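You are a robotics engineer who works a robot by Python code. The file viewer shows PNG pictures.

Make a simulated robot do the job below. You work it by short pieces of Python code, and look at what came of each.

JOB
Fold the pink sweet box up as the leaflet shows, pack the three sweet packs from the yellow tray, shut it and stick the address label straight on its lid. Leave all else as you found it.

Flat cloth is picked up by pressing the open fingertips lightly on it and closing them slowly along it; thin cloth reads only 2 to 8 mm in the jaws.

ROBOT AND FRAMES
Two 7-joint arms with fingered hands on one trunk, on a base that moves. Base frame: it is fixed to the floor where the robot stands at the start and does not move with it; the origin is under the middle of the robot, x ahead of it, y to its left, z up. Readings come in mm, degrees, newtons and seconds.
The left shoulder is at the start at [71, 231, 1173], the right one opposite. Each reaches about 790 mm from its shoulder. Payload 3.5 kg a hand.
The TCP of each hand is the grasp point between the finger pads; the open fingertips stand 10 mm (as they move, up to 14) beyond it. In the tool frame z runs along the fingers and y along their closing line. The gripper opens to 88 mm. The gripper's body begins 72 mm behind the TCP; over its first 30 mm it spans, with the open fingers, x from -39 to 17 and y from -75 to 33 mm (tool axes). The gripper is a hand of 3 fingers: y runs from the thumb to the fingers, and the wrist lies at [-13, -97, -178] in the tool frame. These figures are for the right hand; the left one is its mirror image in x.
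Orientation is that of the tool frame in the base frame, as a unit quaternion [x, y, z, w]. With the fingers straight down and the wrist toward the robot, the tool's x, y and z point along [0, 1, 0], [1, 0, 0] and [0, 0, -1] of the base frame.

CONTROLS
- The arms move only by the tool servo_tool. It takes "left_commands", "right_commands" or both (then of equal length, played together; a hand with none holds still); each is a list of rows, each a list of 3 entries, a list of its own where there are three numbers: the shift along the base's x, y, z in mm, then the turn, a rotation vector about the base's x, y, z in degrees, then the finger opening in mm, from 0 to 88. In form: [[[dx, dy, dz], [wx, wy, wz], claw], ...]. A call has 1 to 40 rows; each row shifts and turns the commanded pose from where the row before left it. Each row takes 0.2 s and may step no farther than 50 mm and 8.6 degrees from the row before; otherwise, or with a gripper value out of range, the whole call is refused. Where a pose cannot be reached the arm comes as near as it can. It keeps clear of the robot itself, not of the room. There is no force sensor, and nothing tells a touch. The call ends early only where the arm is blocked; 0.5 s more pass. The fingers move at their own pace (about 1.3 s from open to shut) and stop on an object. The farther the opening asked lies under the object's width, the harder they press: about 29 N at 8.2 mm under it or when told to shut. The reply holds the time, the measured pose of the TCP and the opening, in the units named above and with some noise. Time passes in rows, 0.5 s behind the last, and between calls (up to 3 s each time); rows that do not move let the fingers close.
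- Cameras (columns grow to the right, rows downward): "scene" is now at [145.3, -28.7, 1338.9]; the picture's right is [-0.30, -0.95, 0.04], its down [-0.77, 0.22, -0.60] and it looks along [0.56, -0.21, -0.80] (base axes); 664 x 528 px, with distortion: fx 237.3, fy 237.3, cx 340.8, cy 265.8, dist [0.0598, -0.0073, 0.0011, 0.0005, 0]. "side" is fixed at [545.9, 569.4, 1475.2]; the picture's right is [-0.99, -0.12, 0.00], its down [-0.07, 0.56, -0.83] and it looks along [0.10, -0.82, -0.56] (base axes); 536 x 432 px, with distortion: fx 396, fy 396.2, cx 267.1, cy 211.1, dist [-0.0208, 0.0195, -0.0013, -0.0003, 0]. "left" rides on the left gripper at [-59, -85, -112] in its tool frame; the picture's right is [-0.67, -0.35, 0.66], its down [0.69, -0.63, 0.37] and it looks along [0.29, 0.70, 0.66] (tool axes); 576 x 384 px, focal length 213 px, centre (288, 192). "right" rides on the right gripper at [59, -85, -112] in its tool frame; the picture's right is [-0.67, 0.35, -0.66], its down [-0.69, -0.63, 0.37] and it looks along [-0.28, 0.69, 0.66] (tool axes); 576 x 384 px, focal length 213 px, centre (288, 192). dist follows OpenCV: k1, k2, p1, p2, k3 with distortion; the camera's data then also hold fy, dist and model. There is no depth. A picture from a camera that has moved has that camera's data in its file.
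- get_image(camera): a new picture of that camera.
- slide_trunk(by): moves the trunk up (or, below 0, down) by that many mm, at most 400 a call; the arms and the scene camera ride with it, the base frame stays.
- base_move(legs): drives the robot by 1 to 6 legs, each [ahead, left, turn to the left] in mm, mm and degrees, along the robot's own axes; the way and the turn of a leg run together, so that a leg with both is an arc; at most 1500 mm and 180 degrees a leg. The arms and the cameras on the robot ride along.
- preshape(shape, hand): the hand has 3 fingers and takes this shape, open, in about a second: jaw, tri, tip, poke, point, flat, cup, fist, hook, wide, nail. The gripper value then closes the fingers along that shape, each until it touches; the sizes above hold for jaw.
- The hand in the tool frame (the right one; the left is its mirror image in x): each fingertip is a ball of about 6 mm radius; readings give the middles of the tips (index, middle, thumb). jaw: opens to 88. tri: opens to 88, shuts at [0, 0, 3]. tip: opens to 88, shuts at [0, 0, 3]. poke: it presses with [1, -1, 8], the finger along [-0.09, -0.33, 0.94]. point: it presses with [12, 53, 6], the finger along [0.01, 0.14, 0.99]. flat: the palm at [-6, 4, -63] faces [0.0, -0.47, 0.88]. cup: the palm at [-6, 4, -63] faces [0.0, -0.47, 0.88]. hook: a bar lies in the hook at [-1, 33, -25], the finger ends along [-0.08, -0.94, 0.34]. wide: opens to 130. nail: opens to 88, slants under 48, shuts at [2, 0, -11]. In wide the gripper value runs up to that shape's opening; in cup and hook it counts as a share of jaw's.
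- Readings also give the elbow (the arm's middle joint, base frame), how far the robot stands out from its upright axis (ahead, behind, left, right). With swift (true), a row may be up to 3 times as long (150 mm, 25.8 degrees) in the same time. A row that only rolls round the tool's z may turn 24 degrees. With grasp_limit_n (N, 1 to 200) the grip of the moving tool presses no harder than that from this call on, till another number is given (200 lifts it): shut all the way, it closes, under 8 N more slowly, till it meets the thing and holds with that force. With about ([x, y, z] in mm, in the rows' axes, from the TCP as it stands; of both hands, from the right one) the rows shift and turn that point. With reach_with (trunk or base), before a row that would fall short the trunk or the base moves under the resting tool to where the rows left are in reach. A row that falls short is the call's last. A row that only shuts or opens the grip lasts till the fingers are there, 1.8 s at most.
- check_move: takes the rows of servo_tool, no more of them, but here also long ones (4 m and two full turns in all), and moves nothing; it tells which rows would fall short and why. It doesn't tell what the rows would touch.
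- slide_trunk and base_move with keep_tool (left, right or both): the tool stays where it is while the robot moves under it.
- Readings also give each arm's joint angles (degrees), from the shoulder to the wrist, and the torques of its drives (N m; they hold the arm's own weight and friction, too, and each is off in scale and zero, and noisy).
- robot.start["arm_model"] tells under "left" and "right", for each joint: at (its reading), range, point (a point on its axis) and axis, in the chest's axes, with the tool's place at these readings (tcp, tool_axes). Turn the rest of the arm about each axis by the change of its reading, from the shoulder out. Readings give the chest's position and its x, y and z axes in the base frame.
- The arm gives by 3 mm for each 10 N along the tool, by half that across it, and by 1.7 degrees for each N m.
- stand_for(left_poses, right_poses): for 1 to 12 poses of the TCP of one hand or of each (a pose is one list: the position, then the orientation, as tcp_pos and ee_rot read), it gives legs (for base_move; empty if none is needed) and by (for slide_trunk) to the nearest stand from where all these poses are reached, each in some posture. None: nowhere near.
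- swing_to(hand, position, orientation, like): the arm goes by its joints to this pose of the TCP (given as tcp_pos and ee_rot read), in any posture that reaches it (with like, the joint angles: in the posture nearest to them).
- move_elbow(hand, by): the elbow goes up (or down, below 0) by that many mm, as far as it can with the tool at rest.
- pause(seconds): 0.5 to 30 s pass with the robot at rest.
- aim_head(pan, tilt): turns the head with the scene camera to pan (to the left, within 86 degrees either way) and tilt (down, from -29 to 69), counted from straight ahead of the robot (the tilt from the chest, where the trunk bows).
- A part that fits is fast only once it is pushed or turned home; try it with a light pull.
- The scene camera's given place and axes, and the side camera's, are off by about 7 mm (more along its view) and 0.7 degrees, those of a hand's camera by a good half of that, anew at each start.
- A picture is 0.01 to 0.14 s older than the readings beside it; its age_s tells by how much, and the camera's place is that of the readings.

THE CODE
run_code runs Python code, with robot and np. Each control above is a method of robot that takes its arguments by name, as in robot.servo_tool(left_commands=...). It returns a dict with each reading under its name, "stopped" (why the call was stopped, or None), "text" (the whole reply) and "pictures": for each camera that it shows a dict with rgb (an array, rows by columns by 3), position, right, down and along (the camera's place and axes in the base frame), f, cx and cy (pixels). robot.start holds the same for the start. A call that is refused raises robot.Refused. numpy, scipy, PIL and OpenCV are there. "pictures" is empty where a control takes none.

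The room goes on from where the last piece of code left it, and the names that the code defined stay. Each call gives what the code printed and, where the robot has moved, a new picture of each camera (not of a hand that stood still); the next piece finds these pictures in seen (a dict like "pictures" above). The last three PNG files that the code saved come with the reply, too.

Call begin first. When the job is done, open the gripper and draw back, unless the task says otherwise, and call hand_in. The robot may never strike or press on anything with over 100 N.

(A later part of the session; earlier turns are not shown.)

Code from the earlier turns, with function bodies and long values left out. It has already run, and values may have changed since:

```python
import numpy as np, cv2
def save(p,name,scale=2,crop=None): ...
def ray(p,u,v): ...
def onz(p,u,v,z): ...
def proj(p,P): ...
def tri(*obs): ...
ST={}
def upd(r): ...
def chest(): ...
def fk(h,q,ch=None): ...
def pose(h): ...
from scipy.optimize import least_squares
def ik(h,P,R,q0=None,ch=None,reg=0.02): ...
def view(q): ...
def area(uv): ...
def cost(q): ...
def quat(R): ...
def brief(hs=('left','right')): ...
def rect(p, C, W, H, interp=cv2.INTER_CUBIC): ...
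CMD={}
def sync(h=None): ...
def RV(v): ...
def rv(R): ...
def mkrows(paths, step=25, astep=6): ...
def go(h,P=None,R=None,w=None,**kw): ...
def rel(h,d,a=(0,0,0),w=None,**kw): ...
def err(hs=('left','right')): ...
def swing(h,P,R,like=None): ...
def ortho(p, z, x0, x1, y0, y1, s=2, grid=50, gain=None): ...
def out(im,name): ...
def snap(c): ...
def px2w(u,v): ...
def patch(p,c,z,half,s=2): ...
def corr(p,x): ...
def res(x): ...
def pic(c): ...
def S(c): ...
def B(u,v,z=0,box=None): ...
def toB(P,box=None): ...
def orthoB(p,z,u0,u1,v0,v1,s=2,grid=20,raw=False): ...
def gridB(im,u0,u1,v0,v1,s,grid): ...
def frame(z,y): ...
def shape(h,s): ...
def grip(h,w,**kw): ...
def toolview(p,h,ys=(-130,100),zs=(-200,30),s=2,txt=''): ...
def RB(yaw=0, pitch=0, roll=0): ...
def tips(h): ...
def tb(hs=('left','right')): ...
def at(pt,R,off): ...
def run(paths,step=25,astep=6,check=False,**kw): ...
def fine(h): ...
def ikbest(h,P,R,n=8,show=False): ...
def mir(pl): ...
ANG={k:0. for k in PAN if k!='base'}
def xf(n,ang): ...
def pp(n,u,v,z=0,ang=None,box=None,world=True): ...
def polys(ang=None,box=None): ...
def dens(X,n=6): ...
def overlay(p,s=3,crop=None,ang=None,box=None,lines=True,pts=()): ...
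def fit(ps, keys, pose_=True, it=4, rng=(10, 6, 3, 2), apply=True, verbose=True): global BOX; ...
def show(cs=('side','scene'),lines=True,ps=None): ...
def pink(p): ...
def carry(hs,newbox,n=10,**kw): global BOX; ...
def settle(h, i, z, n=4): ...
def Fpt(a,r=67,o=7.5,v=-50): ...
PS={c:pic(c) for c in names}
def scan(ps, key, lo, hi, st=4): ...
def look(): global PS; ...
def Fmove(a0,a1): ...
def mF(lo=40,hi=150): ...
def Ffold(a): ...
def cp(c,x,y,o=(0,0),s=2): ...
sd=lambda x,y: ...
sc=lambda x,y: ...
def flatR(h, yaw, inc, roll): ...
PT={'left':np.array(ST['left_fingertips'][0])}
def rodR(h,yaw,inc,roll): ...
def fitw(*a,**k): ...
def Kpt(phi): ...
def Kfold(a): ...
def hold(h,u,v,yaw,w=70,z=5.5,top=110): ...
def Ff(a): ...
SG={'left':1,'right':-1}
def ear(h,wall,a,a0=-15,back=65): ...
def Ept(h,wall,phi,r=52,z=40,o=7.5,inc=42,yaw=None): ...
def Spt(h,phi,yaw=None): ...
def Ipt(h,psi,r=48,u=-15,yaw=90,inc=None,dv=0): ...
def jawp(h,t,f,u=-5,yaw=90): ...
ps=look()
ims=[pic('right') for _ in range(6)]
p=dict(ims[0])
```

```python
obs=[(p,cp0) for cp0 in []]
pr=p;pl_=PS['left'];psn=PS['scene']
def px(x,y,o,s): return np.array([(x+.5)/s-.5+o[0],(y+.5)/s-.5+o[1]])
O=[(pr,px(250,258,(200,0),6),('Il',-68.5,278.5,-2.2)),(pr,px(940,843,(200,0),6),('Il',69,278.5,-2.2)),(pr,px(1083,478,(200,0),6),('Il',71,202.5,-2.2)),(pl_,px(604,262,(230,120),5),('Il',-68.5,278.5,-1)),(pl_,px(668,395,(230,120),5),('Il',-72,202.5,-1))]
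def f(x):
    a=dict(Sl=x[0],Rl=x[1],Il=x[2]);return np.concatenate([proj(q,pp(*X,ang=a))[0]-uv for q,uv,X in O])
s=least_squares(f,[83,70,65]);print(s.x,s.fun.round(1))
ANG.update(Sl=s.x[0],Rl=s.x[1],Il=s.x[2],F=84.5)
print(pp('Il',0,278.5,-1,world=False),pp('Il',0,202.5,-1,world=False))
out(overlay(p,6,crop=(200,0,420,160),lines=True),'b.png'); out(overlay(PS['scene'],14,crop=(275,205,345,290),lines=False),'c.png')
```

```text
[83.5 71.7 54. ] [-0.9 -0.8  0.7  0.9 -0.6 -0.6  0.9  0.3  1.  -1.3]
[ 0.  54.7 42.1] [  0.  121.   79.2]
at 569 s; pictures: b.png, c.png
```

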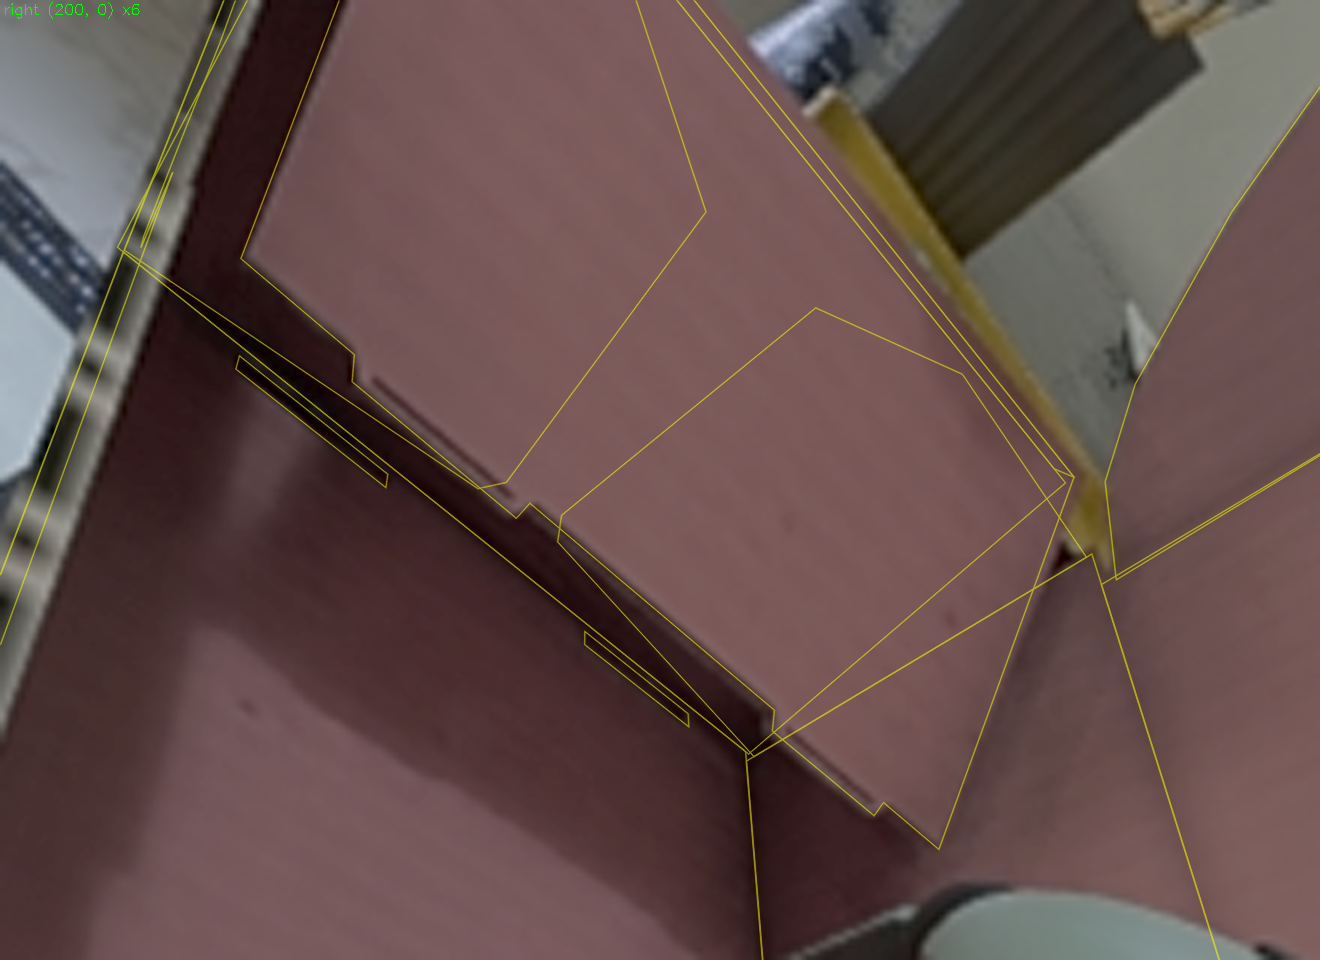

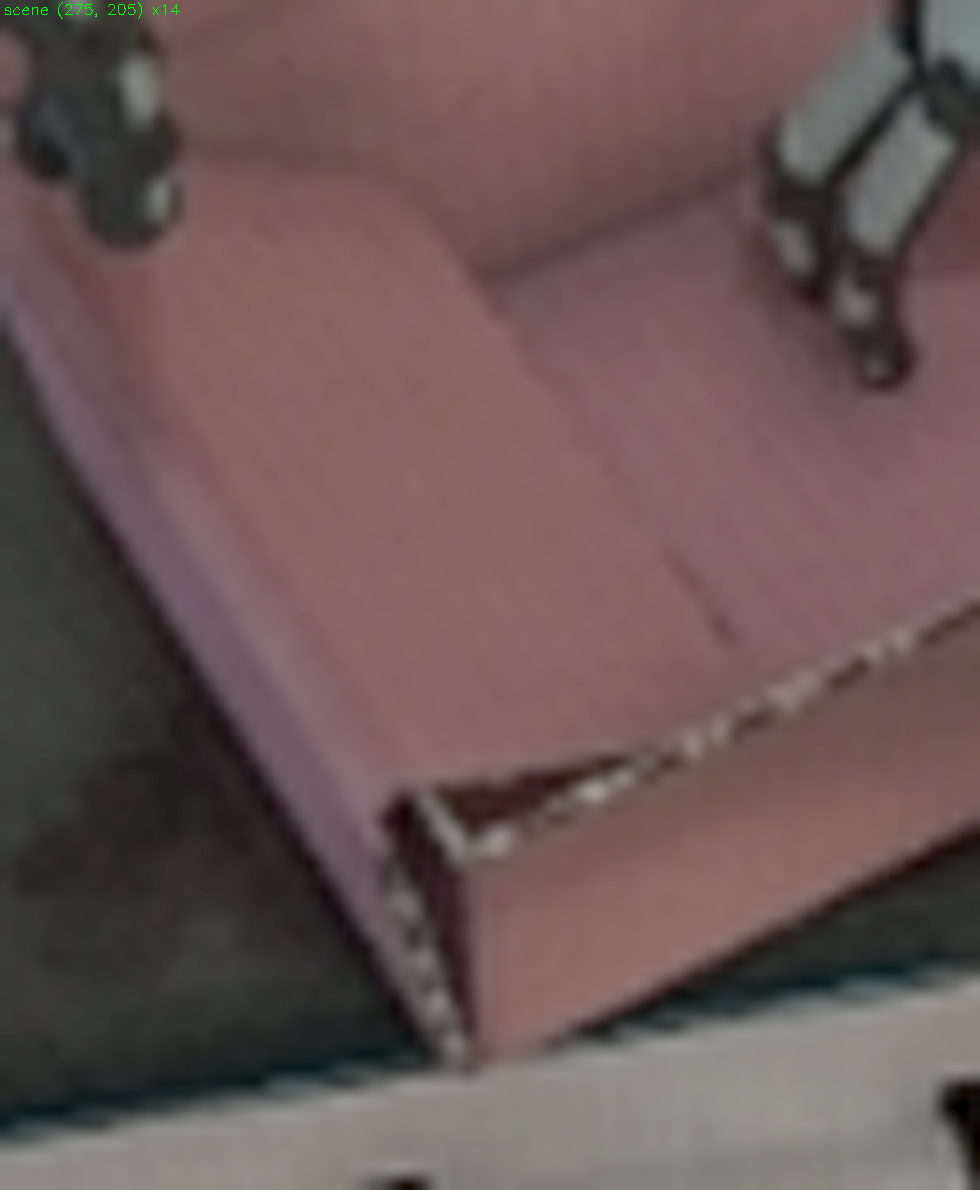

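```python
def avg(c,n=5):
    ims=[pic(c) for _ in range(n)];p=dict(ims[-1]);p['rgb']=np.mean([q['rgb'] for q in ims],0).round().astype('uint8');return p
def zoom(p,crop,s,g=.55):
    im=cv2.resize(p['rgb'][crop[1]:crop[3],crop[0]:crop[2]],None,fx=s,fy=s,interpolation=cv2.INTER_CUBIC).astype(float)
    im=im/np.percentile(im,99);return (255*np.clip(im,0,1)**g).astype('uint8')
run({'left':[jawp('left',(146,115),(72,125))]},step=15);fine('left')
run({'left':[jawp('left',(140,62),(70,82)),jawp('left',(128,48),(66,60)),jawp('left',(128,42),(80,39)),jawp('left',(128,37),(95,34))]},step=4,astep=3)
upd(robot.pause(seconds=.5));tb(('left',));Z=[avg('right')]
run({'left':[jawp('left',(128,36),(103,34))]},step=2,astep=2);upd(robot.pause(seconds=.5));tb(('left',));Z.append(avg('right'))
grip('left',0,grasp_limit_n=15);upd(robot.pause(seconds=.5));tb(('left',));Z.append(avg('right'))
for k,z in enumerate(Z): out(zoom(z,(220,45,340,145),10),'abc'[k]+'.png')
```

```text
left tipsB [[-11.1, 101.8, 37.0], [3.1, 98.1, 36.5], [-6.2, 126.1, 39.1]] dev [-0.8  2.5  2.7] [-0.  -0.1  0.2] w 18.5 q [ 57.  27. -40. 101.  89. -98.  24.] elb [219. 281. 984.]
left tipsB [[-11.3, 105.8, 33.8], [2.8, 100.3, 33.8], [-6.3, 124.7, 37.1]] dev [-1.1 -0.7  0.4] [ 0.1 -0.3  0.2] w 12.4 q [ 56.  28. -40. 102.  89. -97.  23.] elb [218. 288. 978.]
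left tipsB [[-12.0, 106.1, 34.0], [3.4, 105.1, 36.6], [-6.5, 123.0, 36.8]] dev [-0.9 -0.4  0.1] [ 0.1 -0.3  0.4] w 10.0 q [ 56.  28. -40. 102.  89. -97.  23.] elb [218. 288. 978.]
at 581 s; pictures: scene, left, side, a.png, b.png, c.png
```

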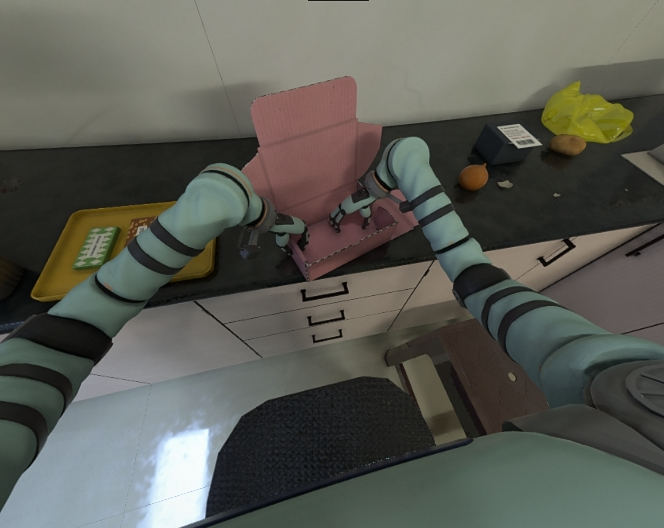

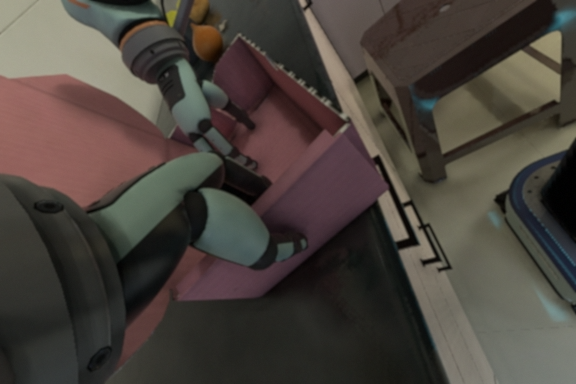

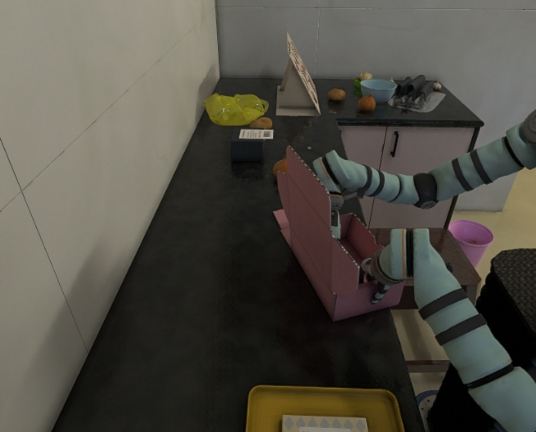

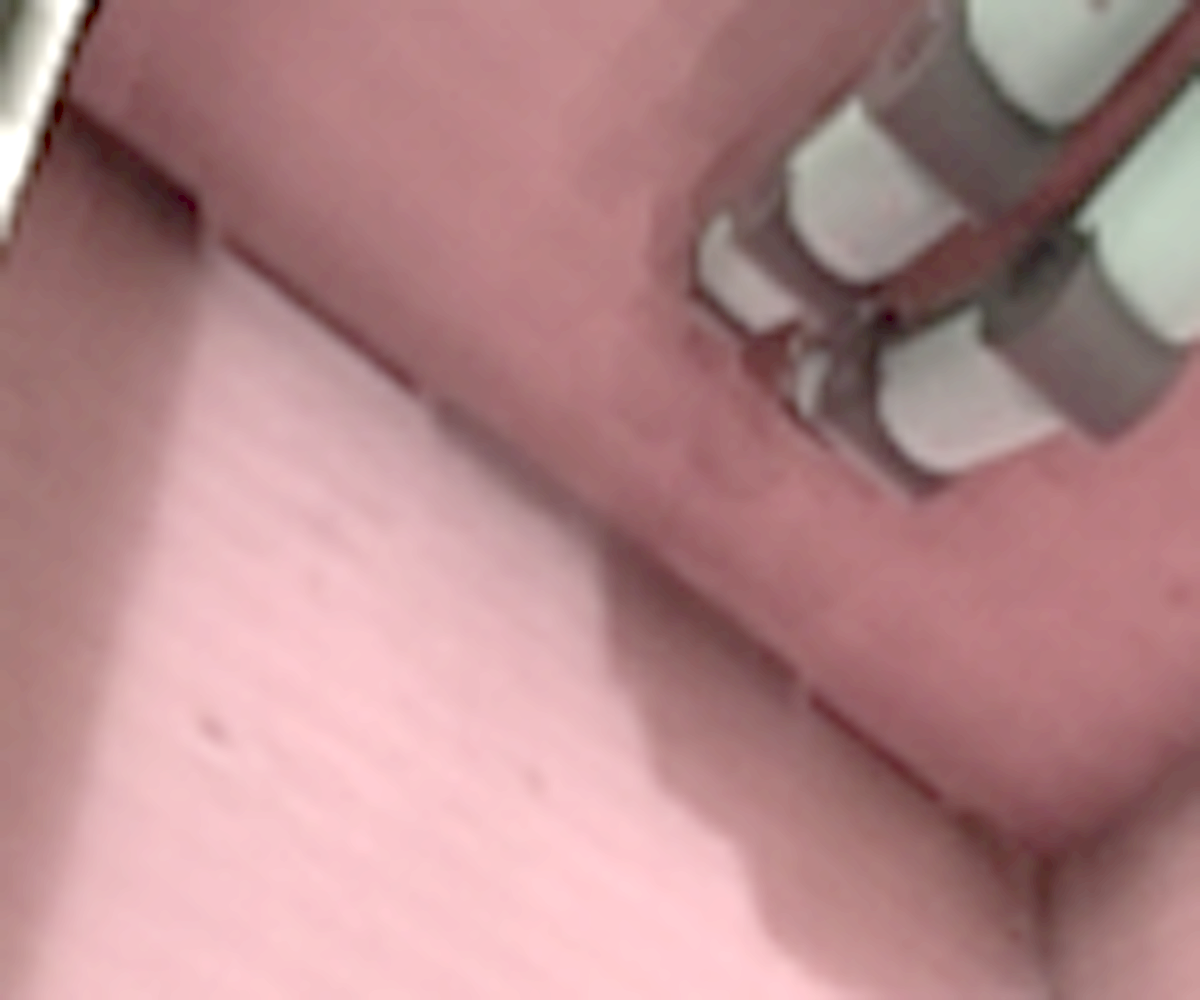

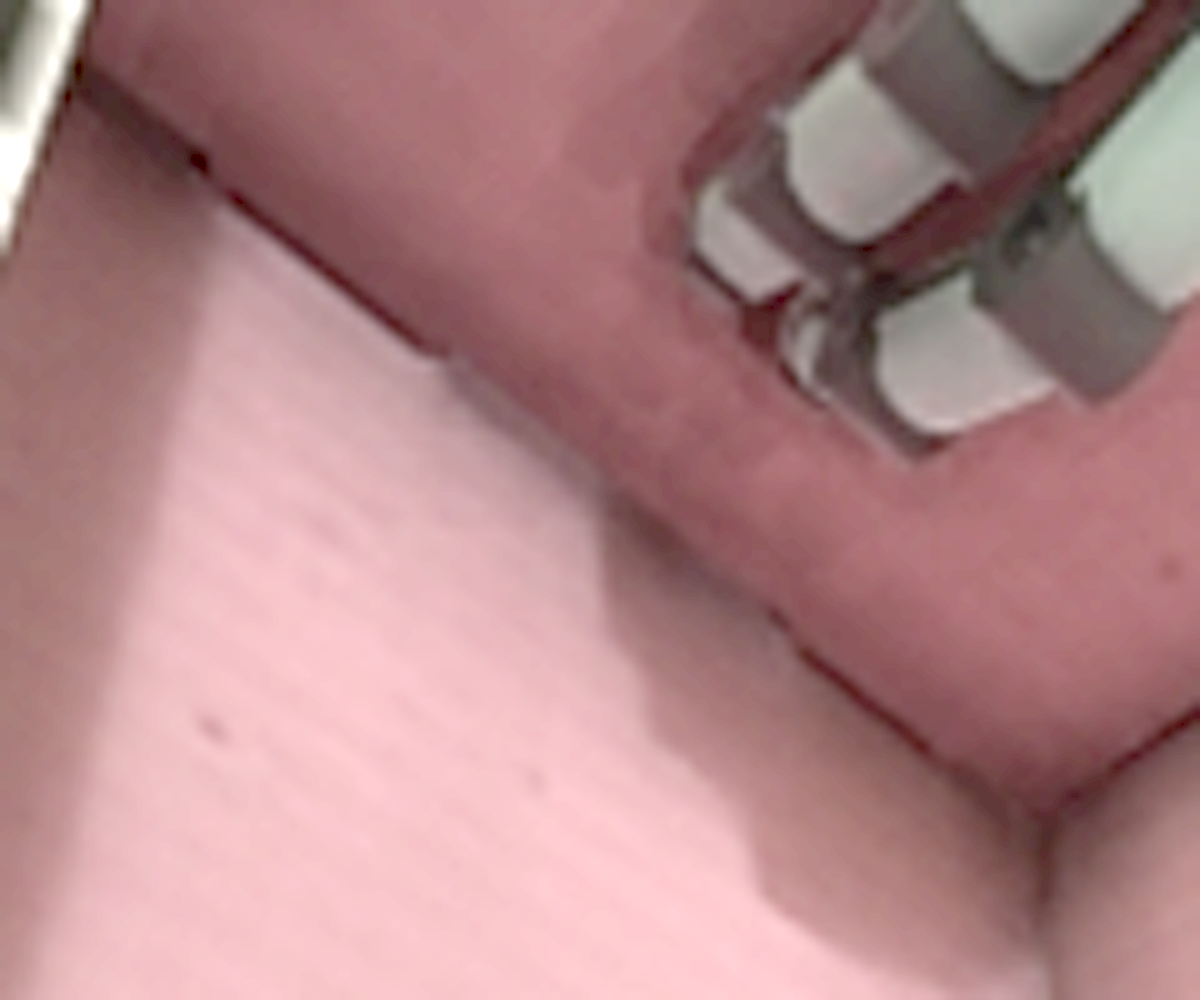

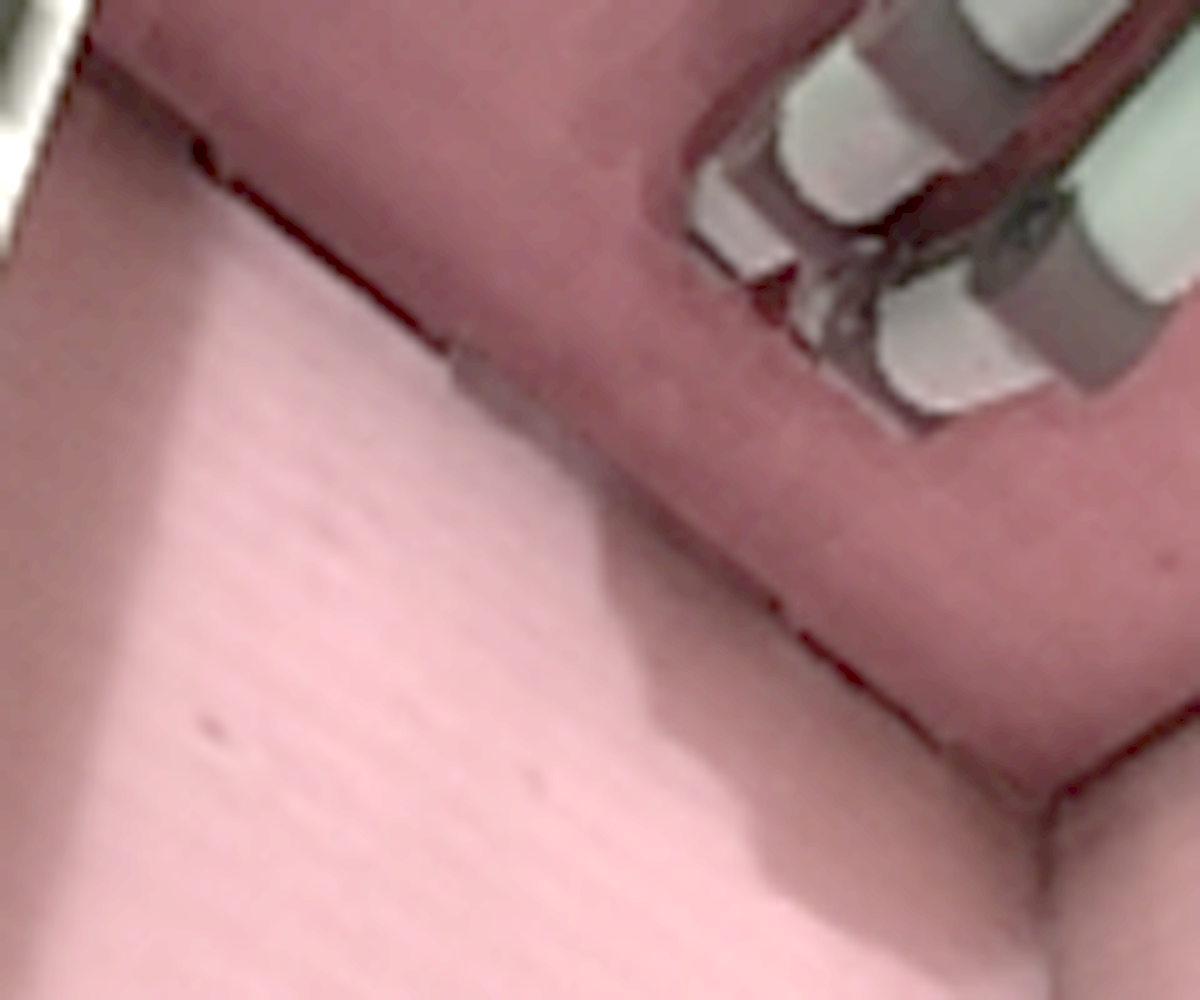

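```python
rel('left',[0,0,-3],step=1);upd(robot.pause(seconds=.5));tb(('left',));Z=[avg('right')]
grip('left',22);upd(robot.pause(seconds=.5));tb(('left',));Z.append(avg('right'))
grip('left',45);upd(robot.pause(seconds=.5));tb(('left',));Z.append(avg('right'))
for k,z in enumerate(Z): out(zoom(z,(220,45,340,145),10),'abc'[k]+'.png')
```

```text
left tipsB [[-11.9, 105.9, 33.3], [3.5, 104.9, 35.9], [-6.4, 122.8, 36.1]] dev [-0.7 -0.5  2.4] [-0.1 -0.5  0.2] w 10.0 q [ 55.  28. -40. 102.  89. -97.  23.] elb [215. 285. 977.]
left tipsB [[-12.1, 100.0, 31.6], [3.5, 100.3, 31.6], [-5.9, 129.9, 34.0]] dev [-0.7  0.9  0.4] [ 0.  -0.2  0.2] w 22.3 q [ 55.  28. -40. 102.  88. -97.  23.] elb [215. 288. 977.]
left tipsB [[-11.2, 88.0, 28.2], [3.0, 88.4, 28.7], [-6.6, 145.9, 34.1]] dev [-0.8  0.8  0.3] [ 0.  -0.2  0.2] w 45.7 q [ 55.  28. -40. 102.  88. -97.  23.] elb [215. 288. 977.]
at 585 s; pictures: scene, left, side, a.png, b.png, c.png
```

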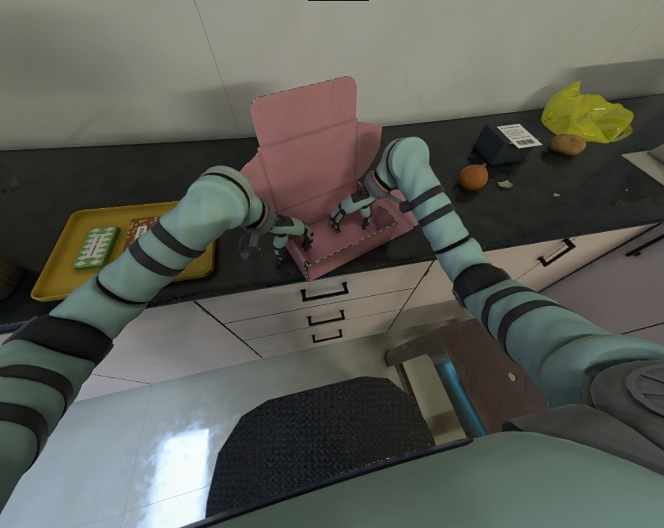

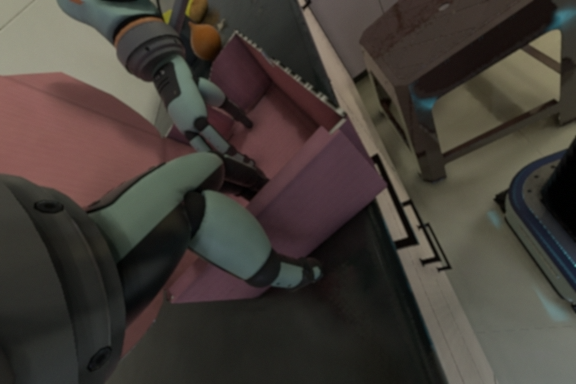

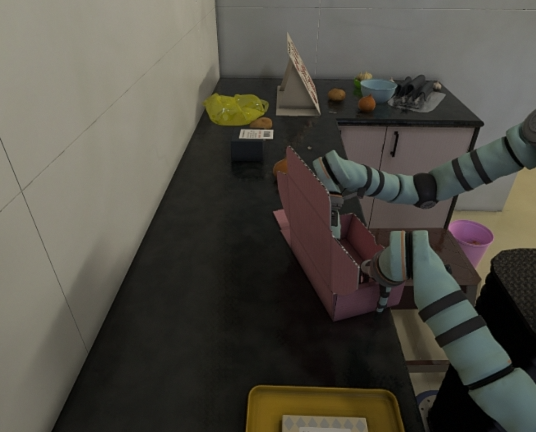

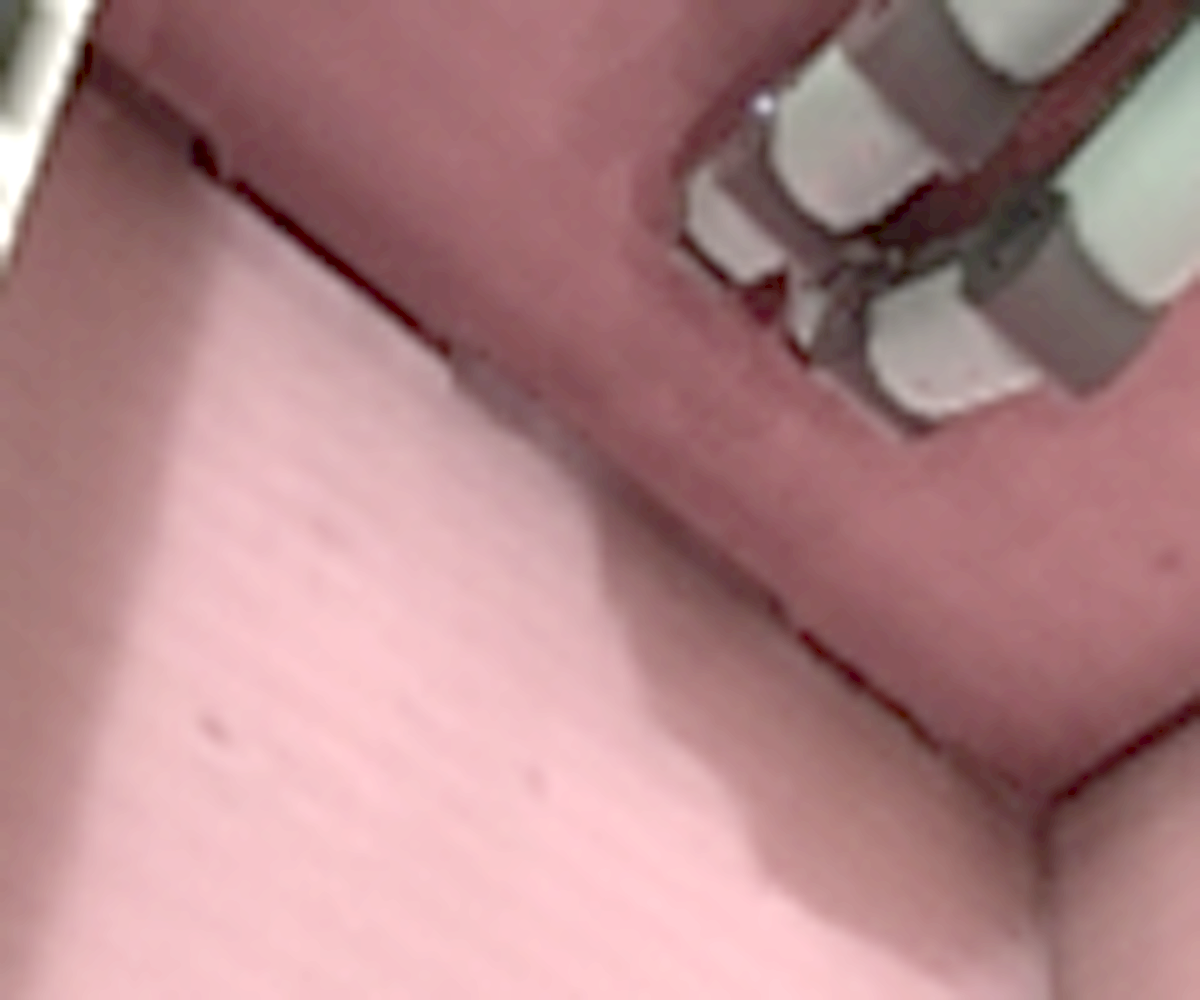

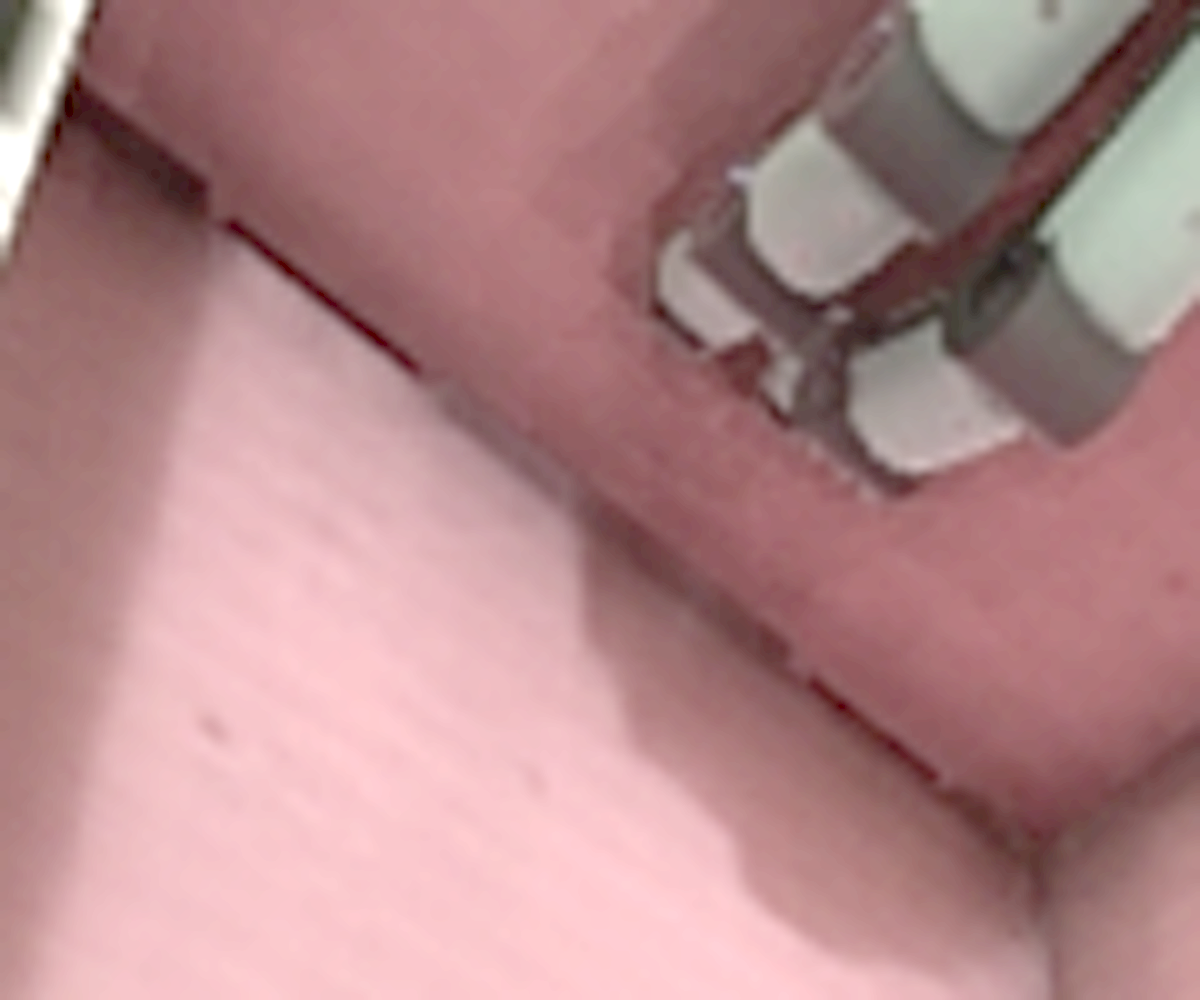

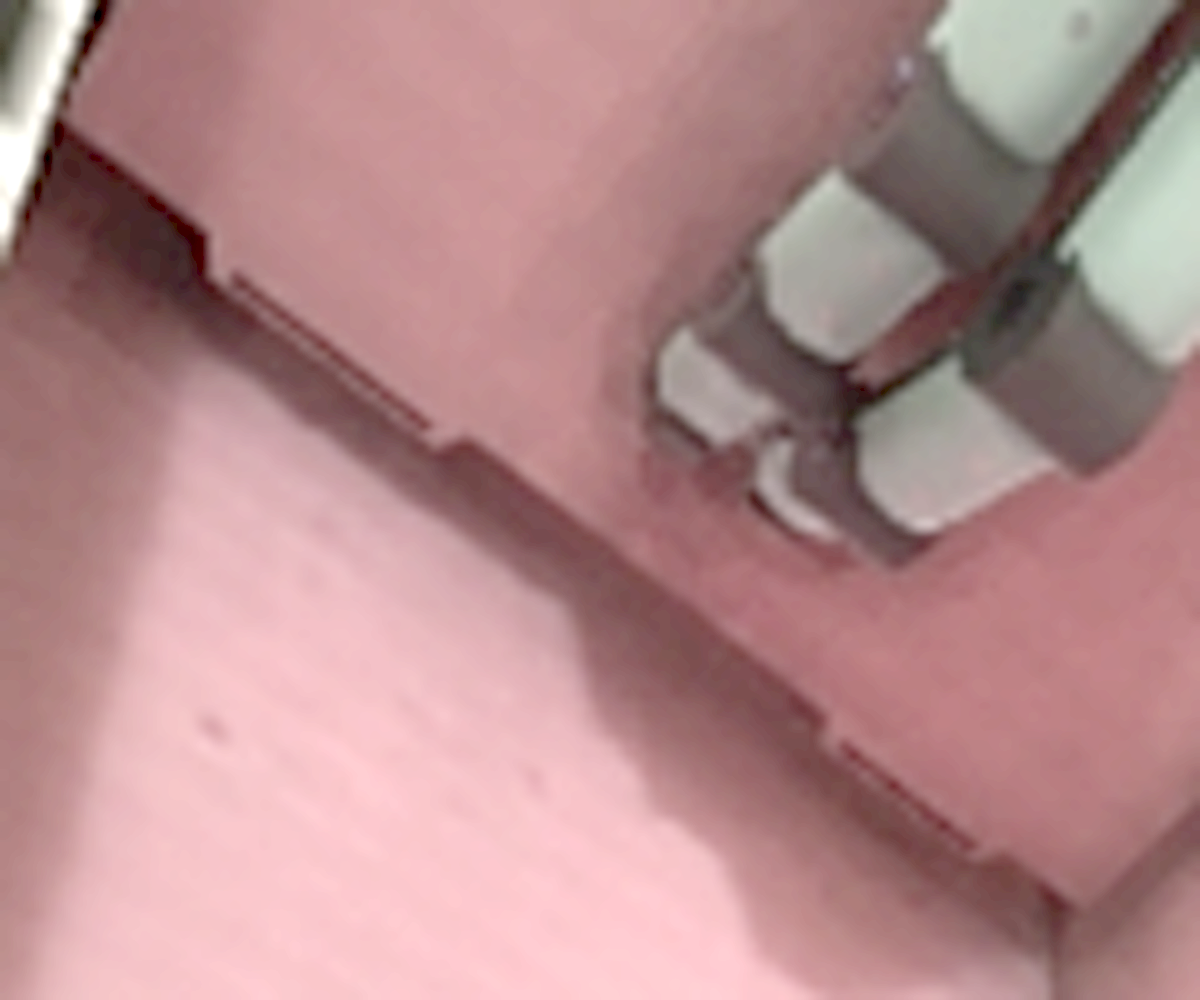

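```python
rel('left',[0,0,2],step=2)
grip('left',20);grip('left',0,grasp_limit_n=10);upd(robot.pause(seconds=.5));tb(('left',))
pl_=avg('left');pr=avg('right');psn=avg('scene')
ANG.update(Sl=91,Rl=90,Il=90)
out(zoom(pl_,(280,90,400,210),9),'a.png');out(overlay(pl_,9,crop=(280,90,400,210)),'b.png');out(zoom(pr,(230,0,400,140),7),'c.png');print(toB(pl_['position']))
```

```text
left tipsB [[-11.8, 106.3, 33.4], [1.9, 104.7, 34.9], [-7.4, 124.1, 37.0]] dev [-1.7  0.6  1.1] [-0.  -0.3  0.2] w 13.1 q [ 56.  28. -40. 102.  89. -97.  23.] elb [215. 285. 981.]
[-68.1 192.7 155.1]
at 588 s; pictures: scene, left, side, a.png, b.png, c.png
```

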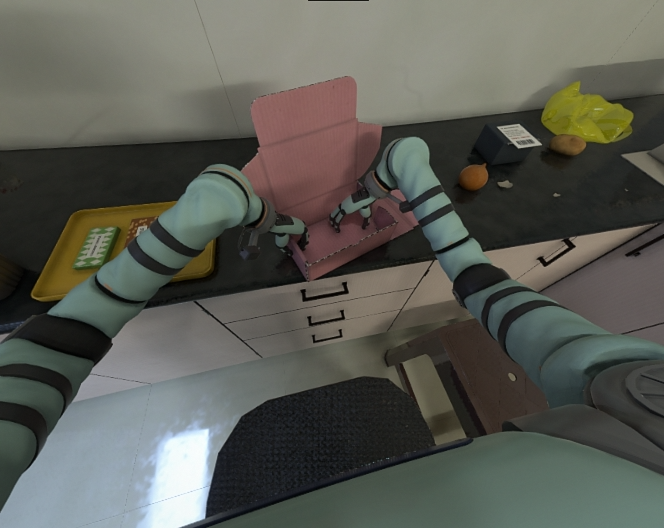

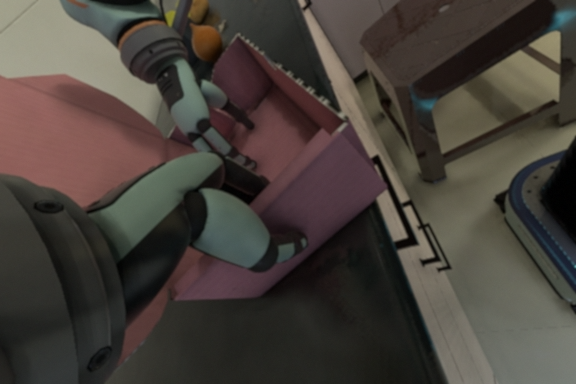

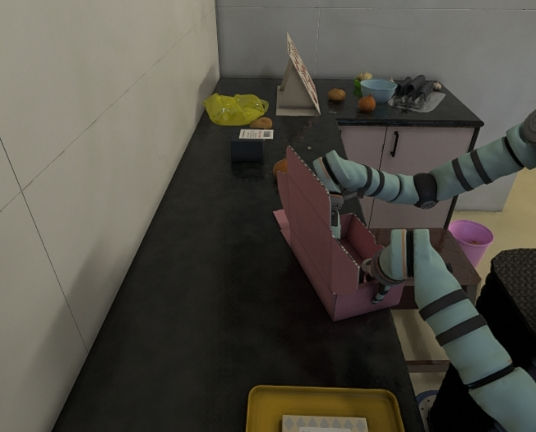

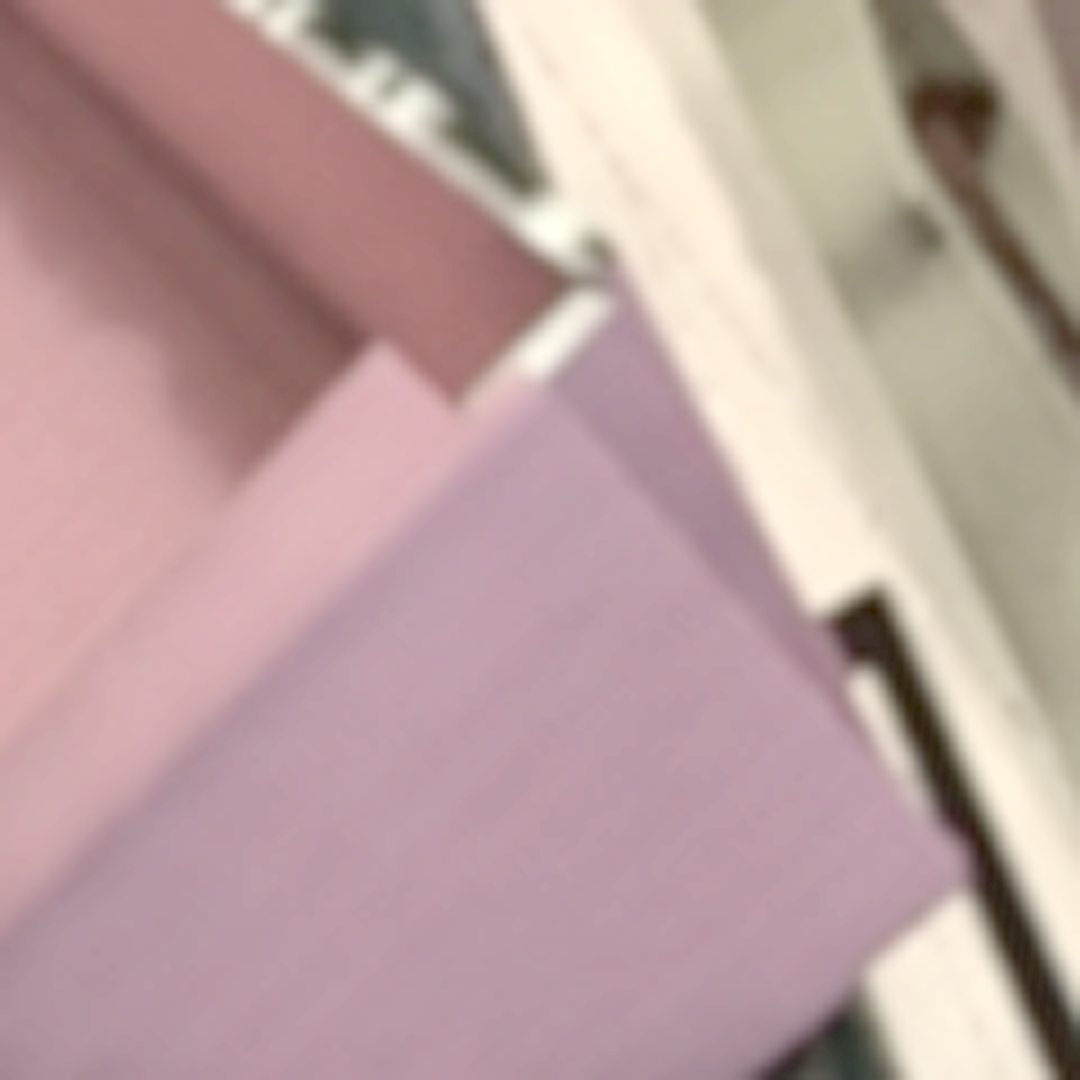

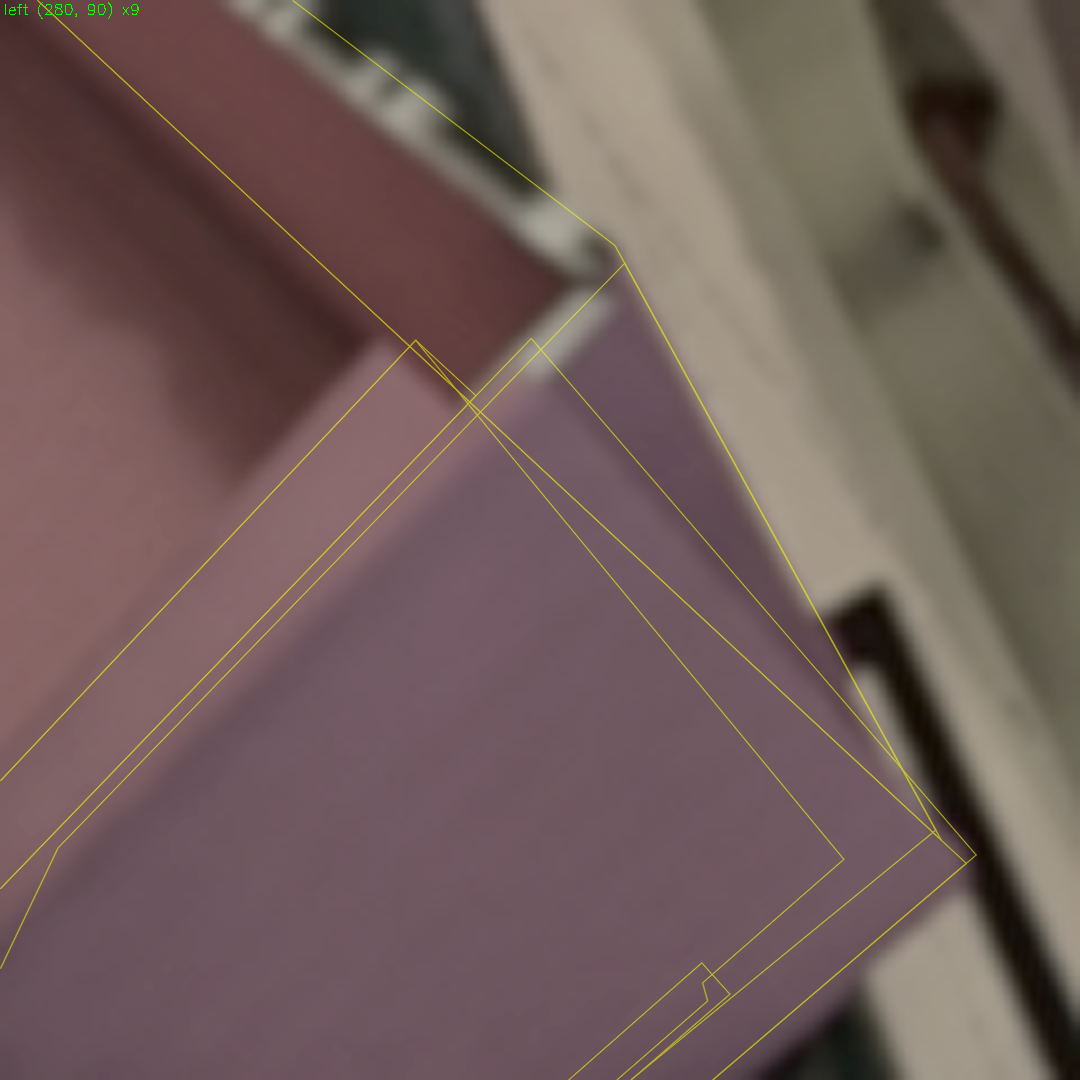

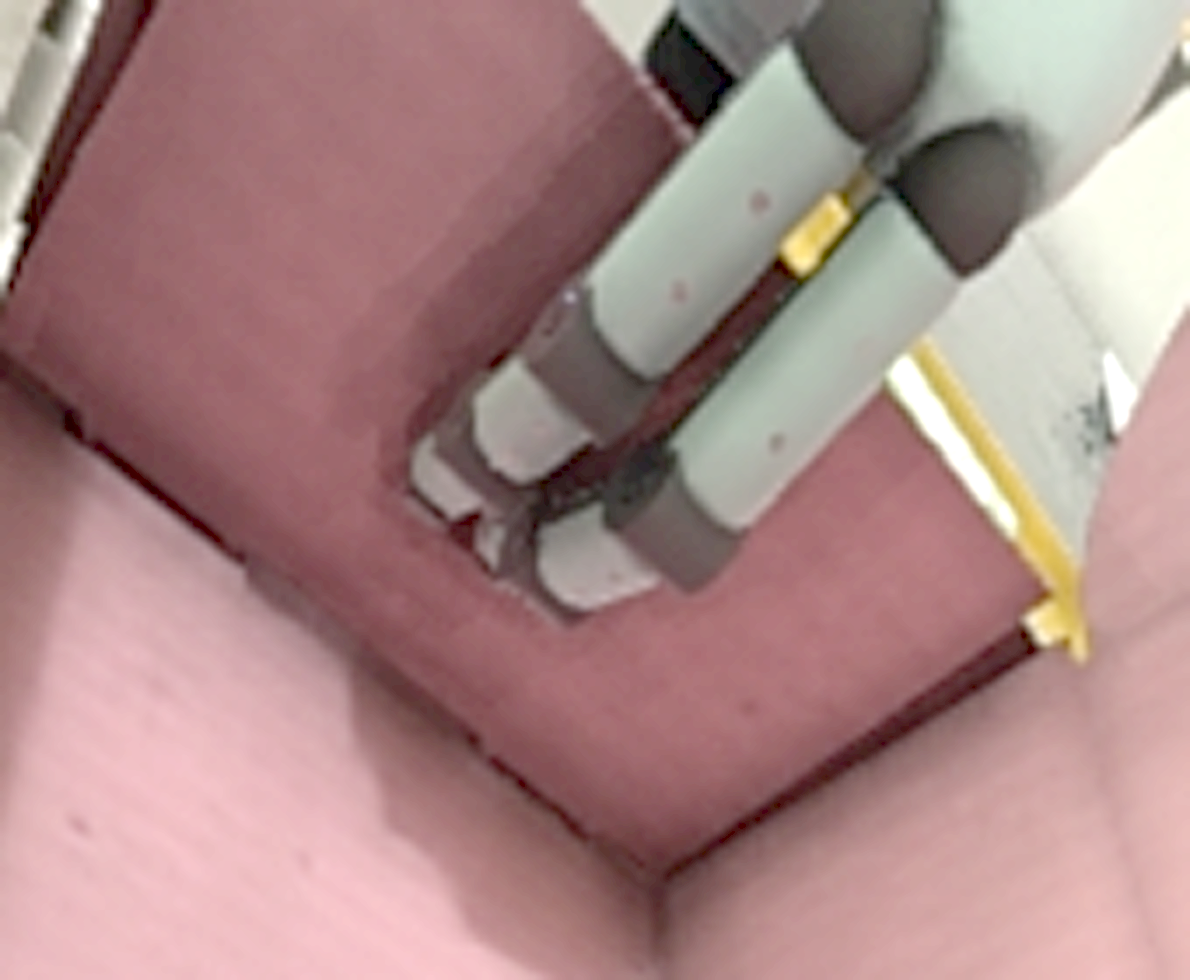

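```python
grip('left',0,grasp_limit_n=5)
run({'right':[(B(5,-50,115),None,None),(B(-30,-40,150),RB(55,0),None)]},step=20)
shape('right','point')
def rimp(h,u,z,v=112,yaw=55,inc=55):
    s=-SG[h];return at(B(u,s*v,z),rodR(h,s*yaw,inc,0),PT[h])
run({'right':[(*rimp('right',-50,125,85),None),(*rimp('right',-50,100),None)]},step=15,check=True)
```

```text
10 every row is in reach
right fingertips at the last pose, as now bent (base frame): [[366.0, -31.0, 952.0], [373.0, -101.0, 988.0], [356.0, -59.0, 970.0]]
at 593 s; pictures: scene, right, side
```

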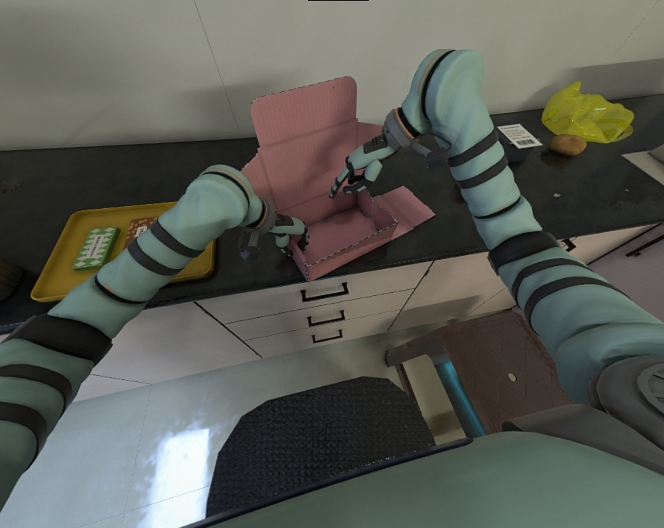

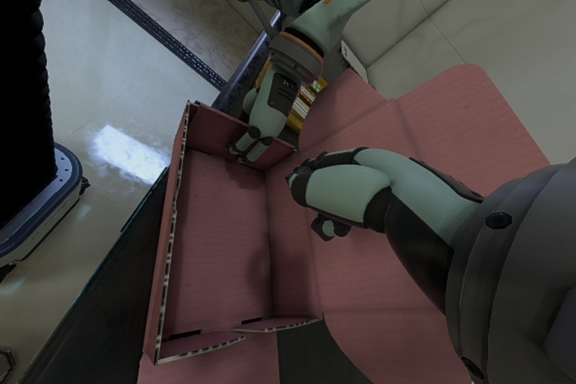

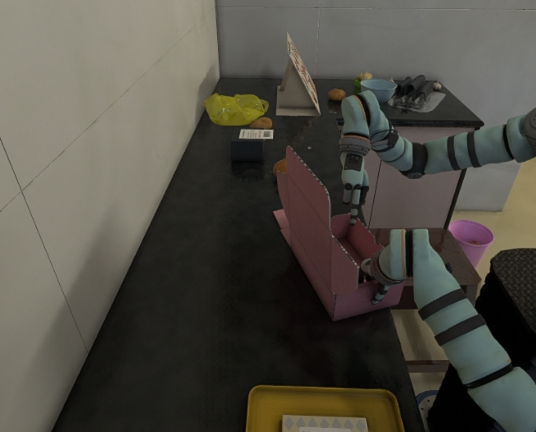

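```python
def rimp(h,u,z,v=112,yaw=55,inc=55,roll=0):
    s=-SG[h];return at(B(u,s*v,z),rodR(h,s*yaw,inc,roll),PT[h])
for yaw in (60,80):
  for roll in (-60,-40,0,40,60):
    P,R=rimp('right',-50,87,yaw=yaw,roll=roll)
    print(yaw,roll,'cam',toB(P+R@[59,-85,-112]).round(),'wrist',toB(P+R@[-13,-97,-178]).round(),'tips',toB(P+np.array(ST['right_fingertips'])@R.T).round().tolist())
```

```text
60 -60 cam [-93. -44. 176.] wrist [-66. -34. 270.] tips [[-50.0, 113.0, 88.0], [-36.0, 60.0, 143.0], [-55.0, 85.0, 107.0]]
60 -40 cam [-122.  -36.  170.] wrist [-79. -46. 258.] tips [[-50.0, 113.0, 88.0], [-43.0, 52.0, 135.0], [-60.0, 85.0, 106.0]]
60 0 cam [-167.    3.  178.] wrist [-116.  -52.  242.] tips [[-49.0, 113.0, 88.0], [-66.0, 45.0, 124.0], [-67.0, 90.0, 106.0]]
60 40 cam [-179.   54.  205.] wrist [-152.  -34.  240.] tips [[-49.0, 112.0, 87.0], [-90.0, 55.0, 121.0], [-71.0, 97.0, 109.0]]
60 60 cam [-170.   78.  222.] wrist [-165.  -18.  245.] tips [[-49.0, 111.0, 87.0], [-99.0, 64.0, 123.0], [-71.0, 101.0, 111.0]]
80 -60 cam [-38. -49. 176.] wrist [-15. -31. 270.] tips [[-51.0, 113.0, 88.0], [-19.0, 68.0, 143.0], [-46.0, 85.0, 107.0]]
80 -40 cam [-67. -51. 170.] wrist [-23. -46. 258.] tips [[-50.0, 113.0, 88.0], [-23.0, 58.0, 135.0], [-50.0, 84.0, 106.0]]
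80 0 cam [-123.  -31.  178.] wrist [-56. -64. 242.] tips [[-49.0, 113.0, 88.0], [-42.0, 44.0, 124.0], [-59.0, 85.0, 106.0]]
80 40 cam [-152.   14.  205.] wrist [-96. -60. 240.] tips [[-49.0, 112.0, 87.0], [-68.0, 44.0, 121.0], [-65.0, 91.0, 109.0]]
80 60 cam [-151.   39.  222.] wrist [-114.  -50.  245.] tips [[-48.0, 112.0, 87.0], [-80.0, 50.0, 123.0], [-66.0, 94.0, 111.0]]
at 593 s; pictures: none, as the robot has not moved
```

```python
RK=dict(yaw=72,inc=55,roll=-30)
run({'right':[(*rimp('right',-52,125,70,**RK),None),(*rimp('right',-52,96,**RK),None)]},step=15); fine('right'); tb()
pr=avg('right');pl_=avg('left')
out(overlay(pr,2),'a.png');out(overlay(pl_,2),'b.png');out(zoom(pr,(200,110,340,230),9),'c.png')
```

```text
left tipsB [[-10.1, 106.1, 32.6], [4.3, 105.0, 33.2], [-5.8, 123.5, 35.4]] dev [0.1 0.3 0.3] [ 0.  -0.2  0.2] w 9.5 q [ 55.  28. -40. 102.  89. -97.  23.] elb [212. 283. 979.]
right tipsB [[-51.0, 112.6, 95.0], [-36.5, 51.4, 142.5], [-55.4, 82.4, 114.2]] dev [ 0.9  0.7 -0.4] [-0.3 -0.3 -0.1] w 80.6 q [  48.   19.  -13.  102.  121. -129.  -20.] elb [ 246. -325.  942.]
at 597 s; pictures: scene, right, side, a.png, b.png, c.png
```

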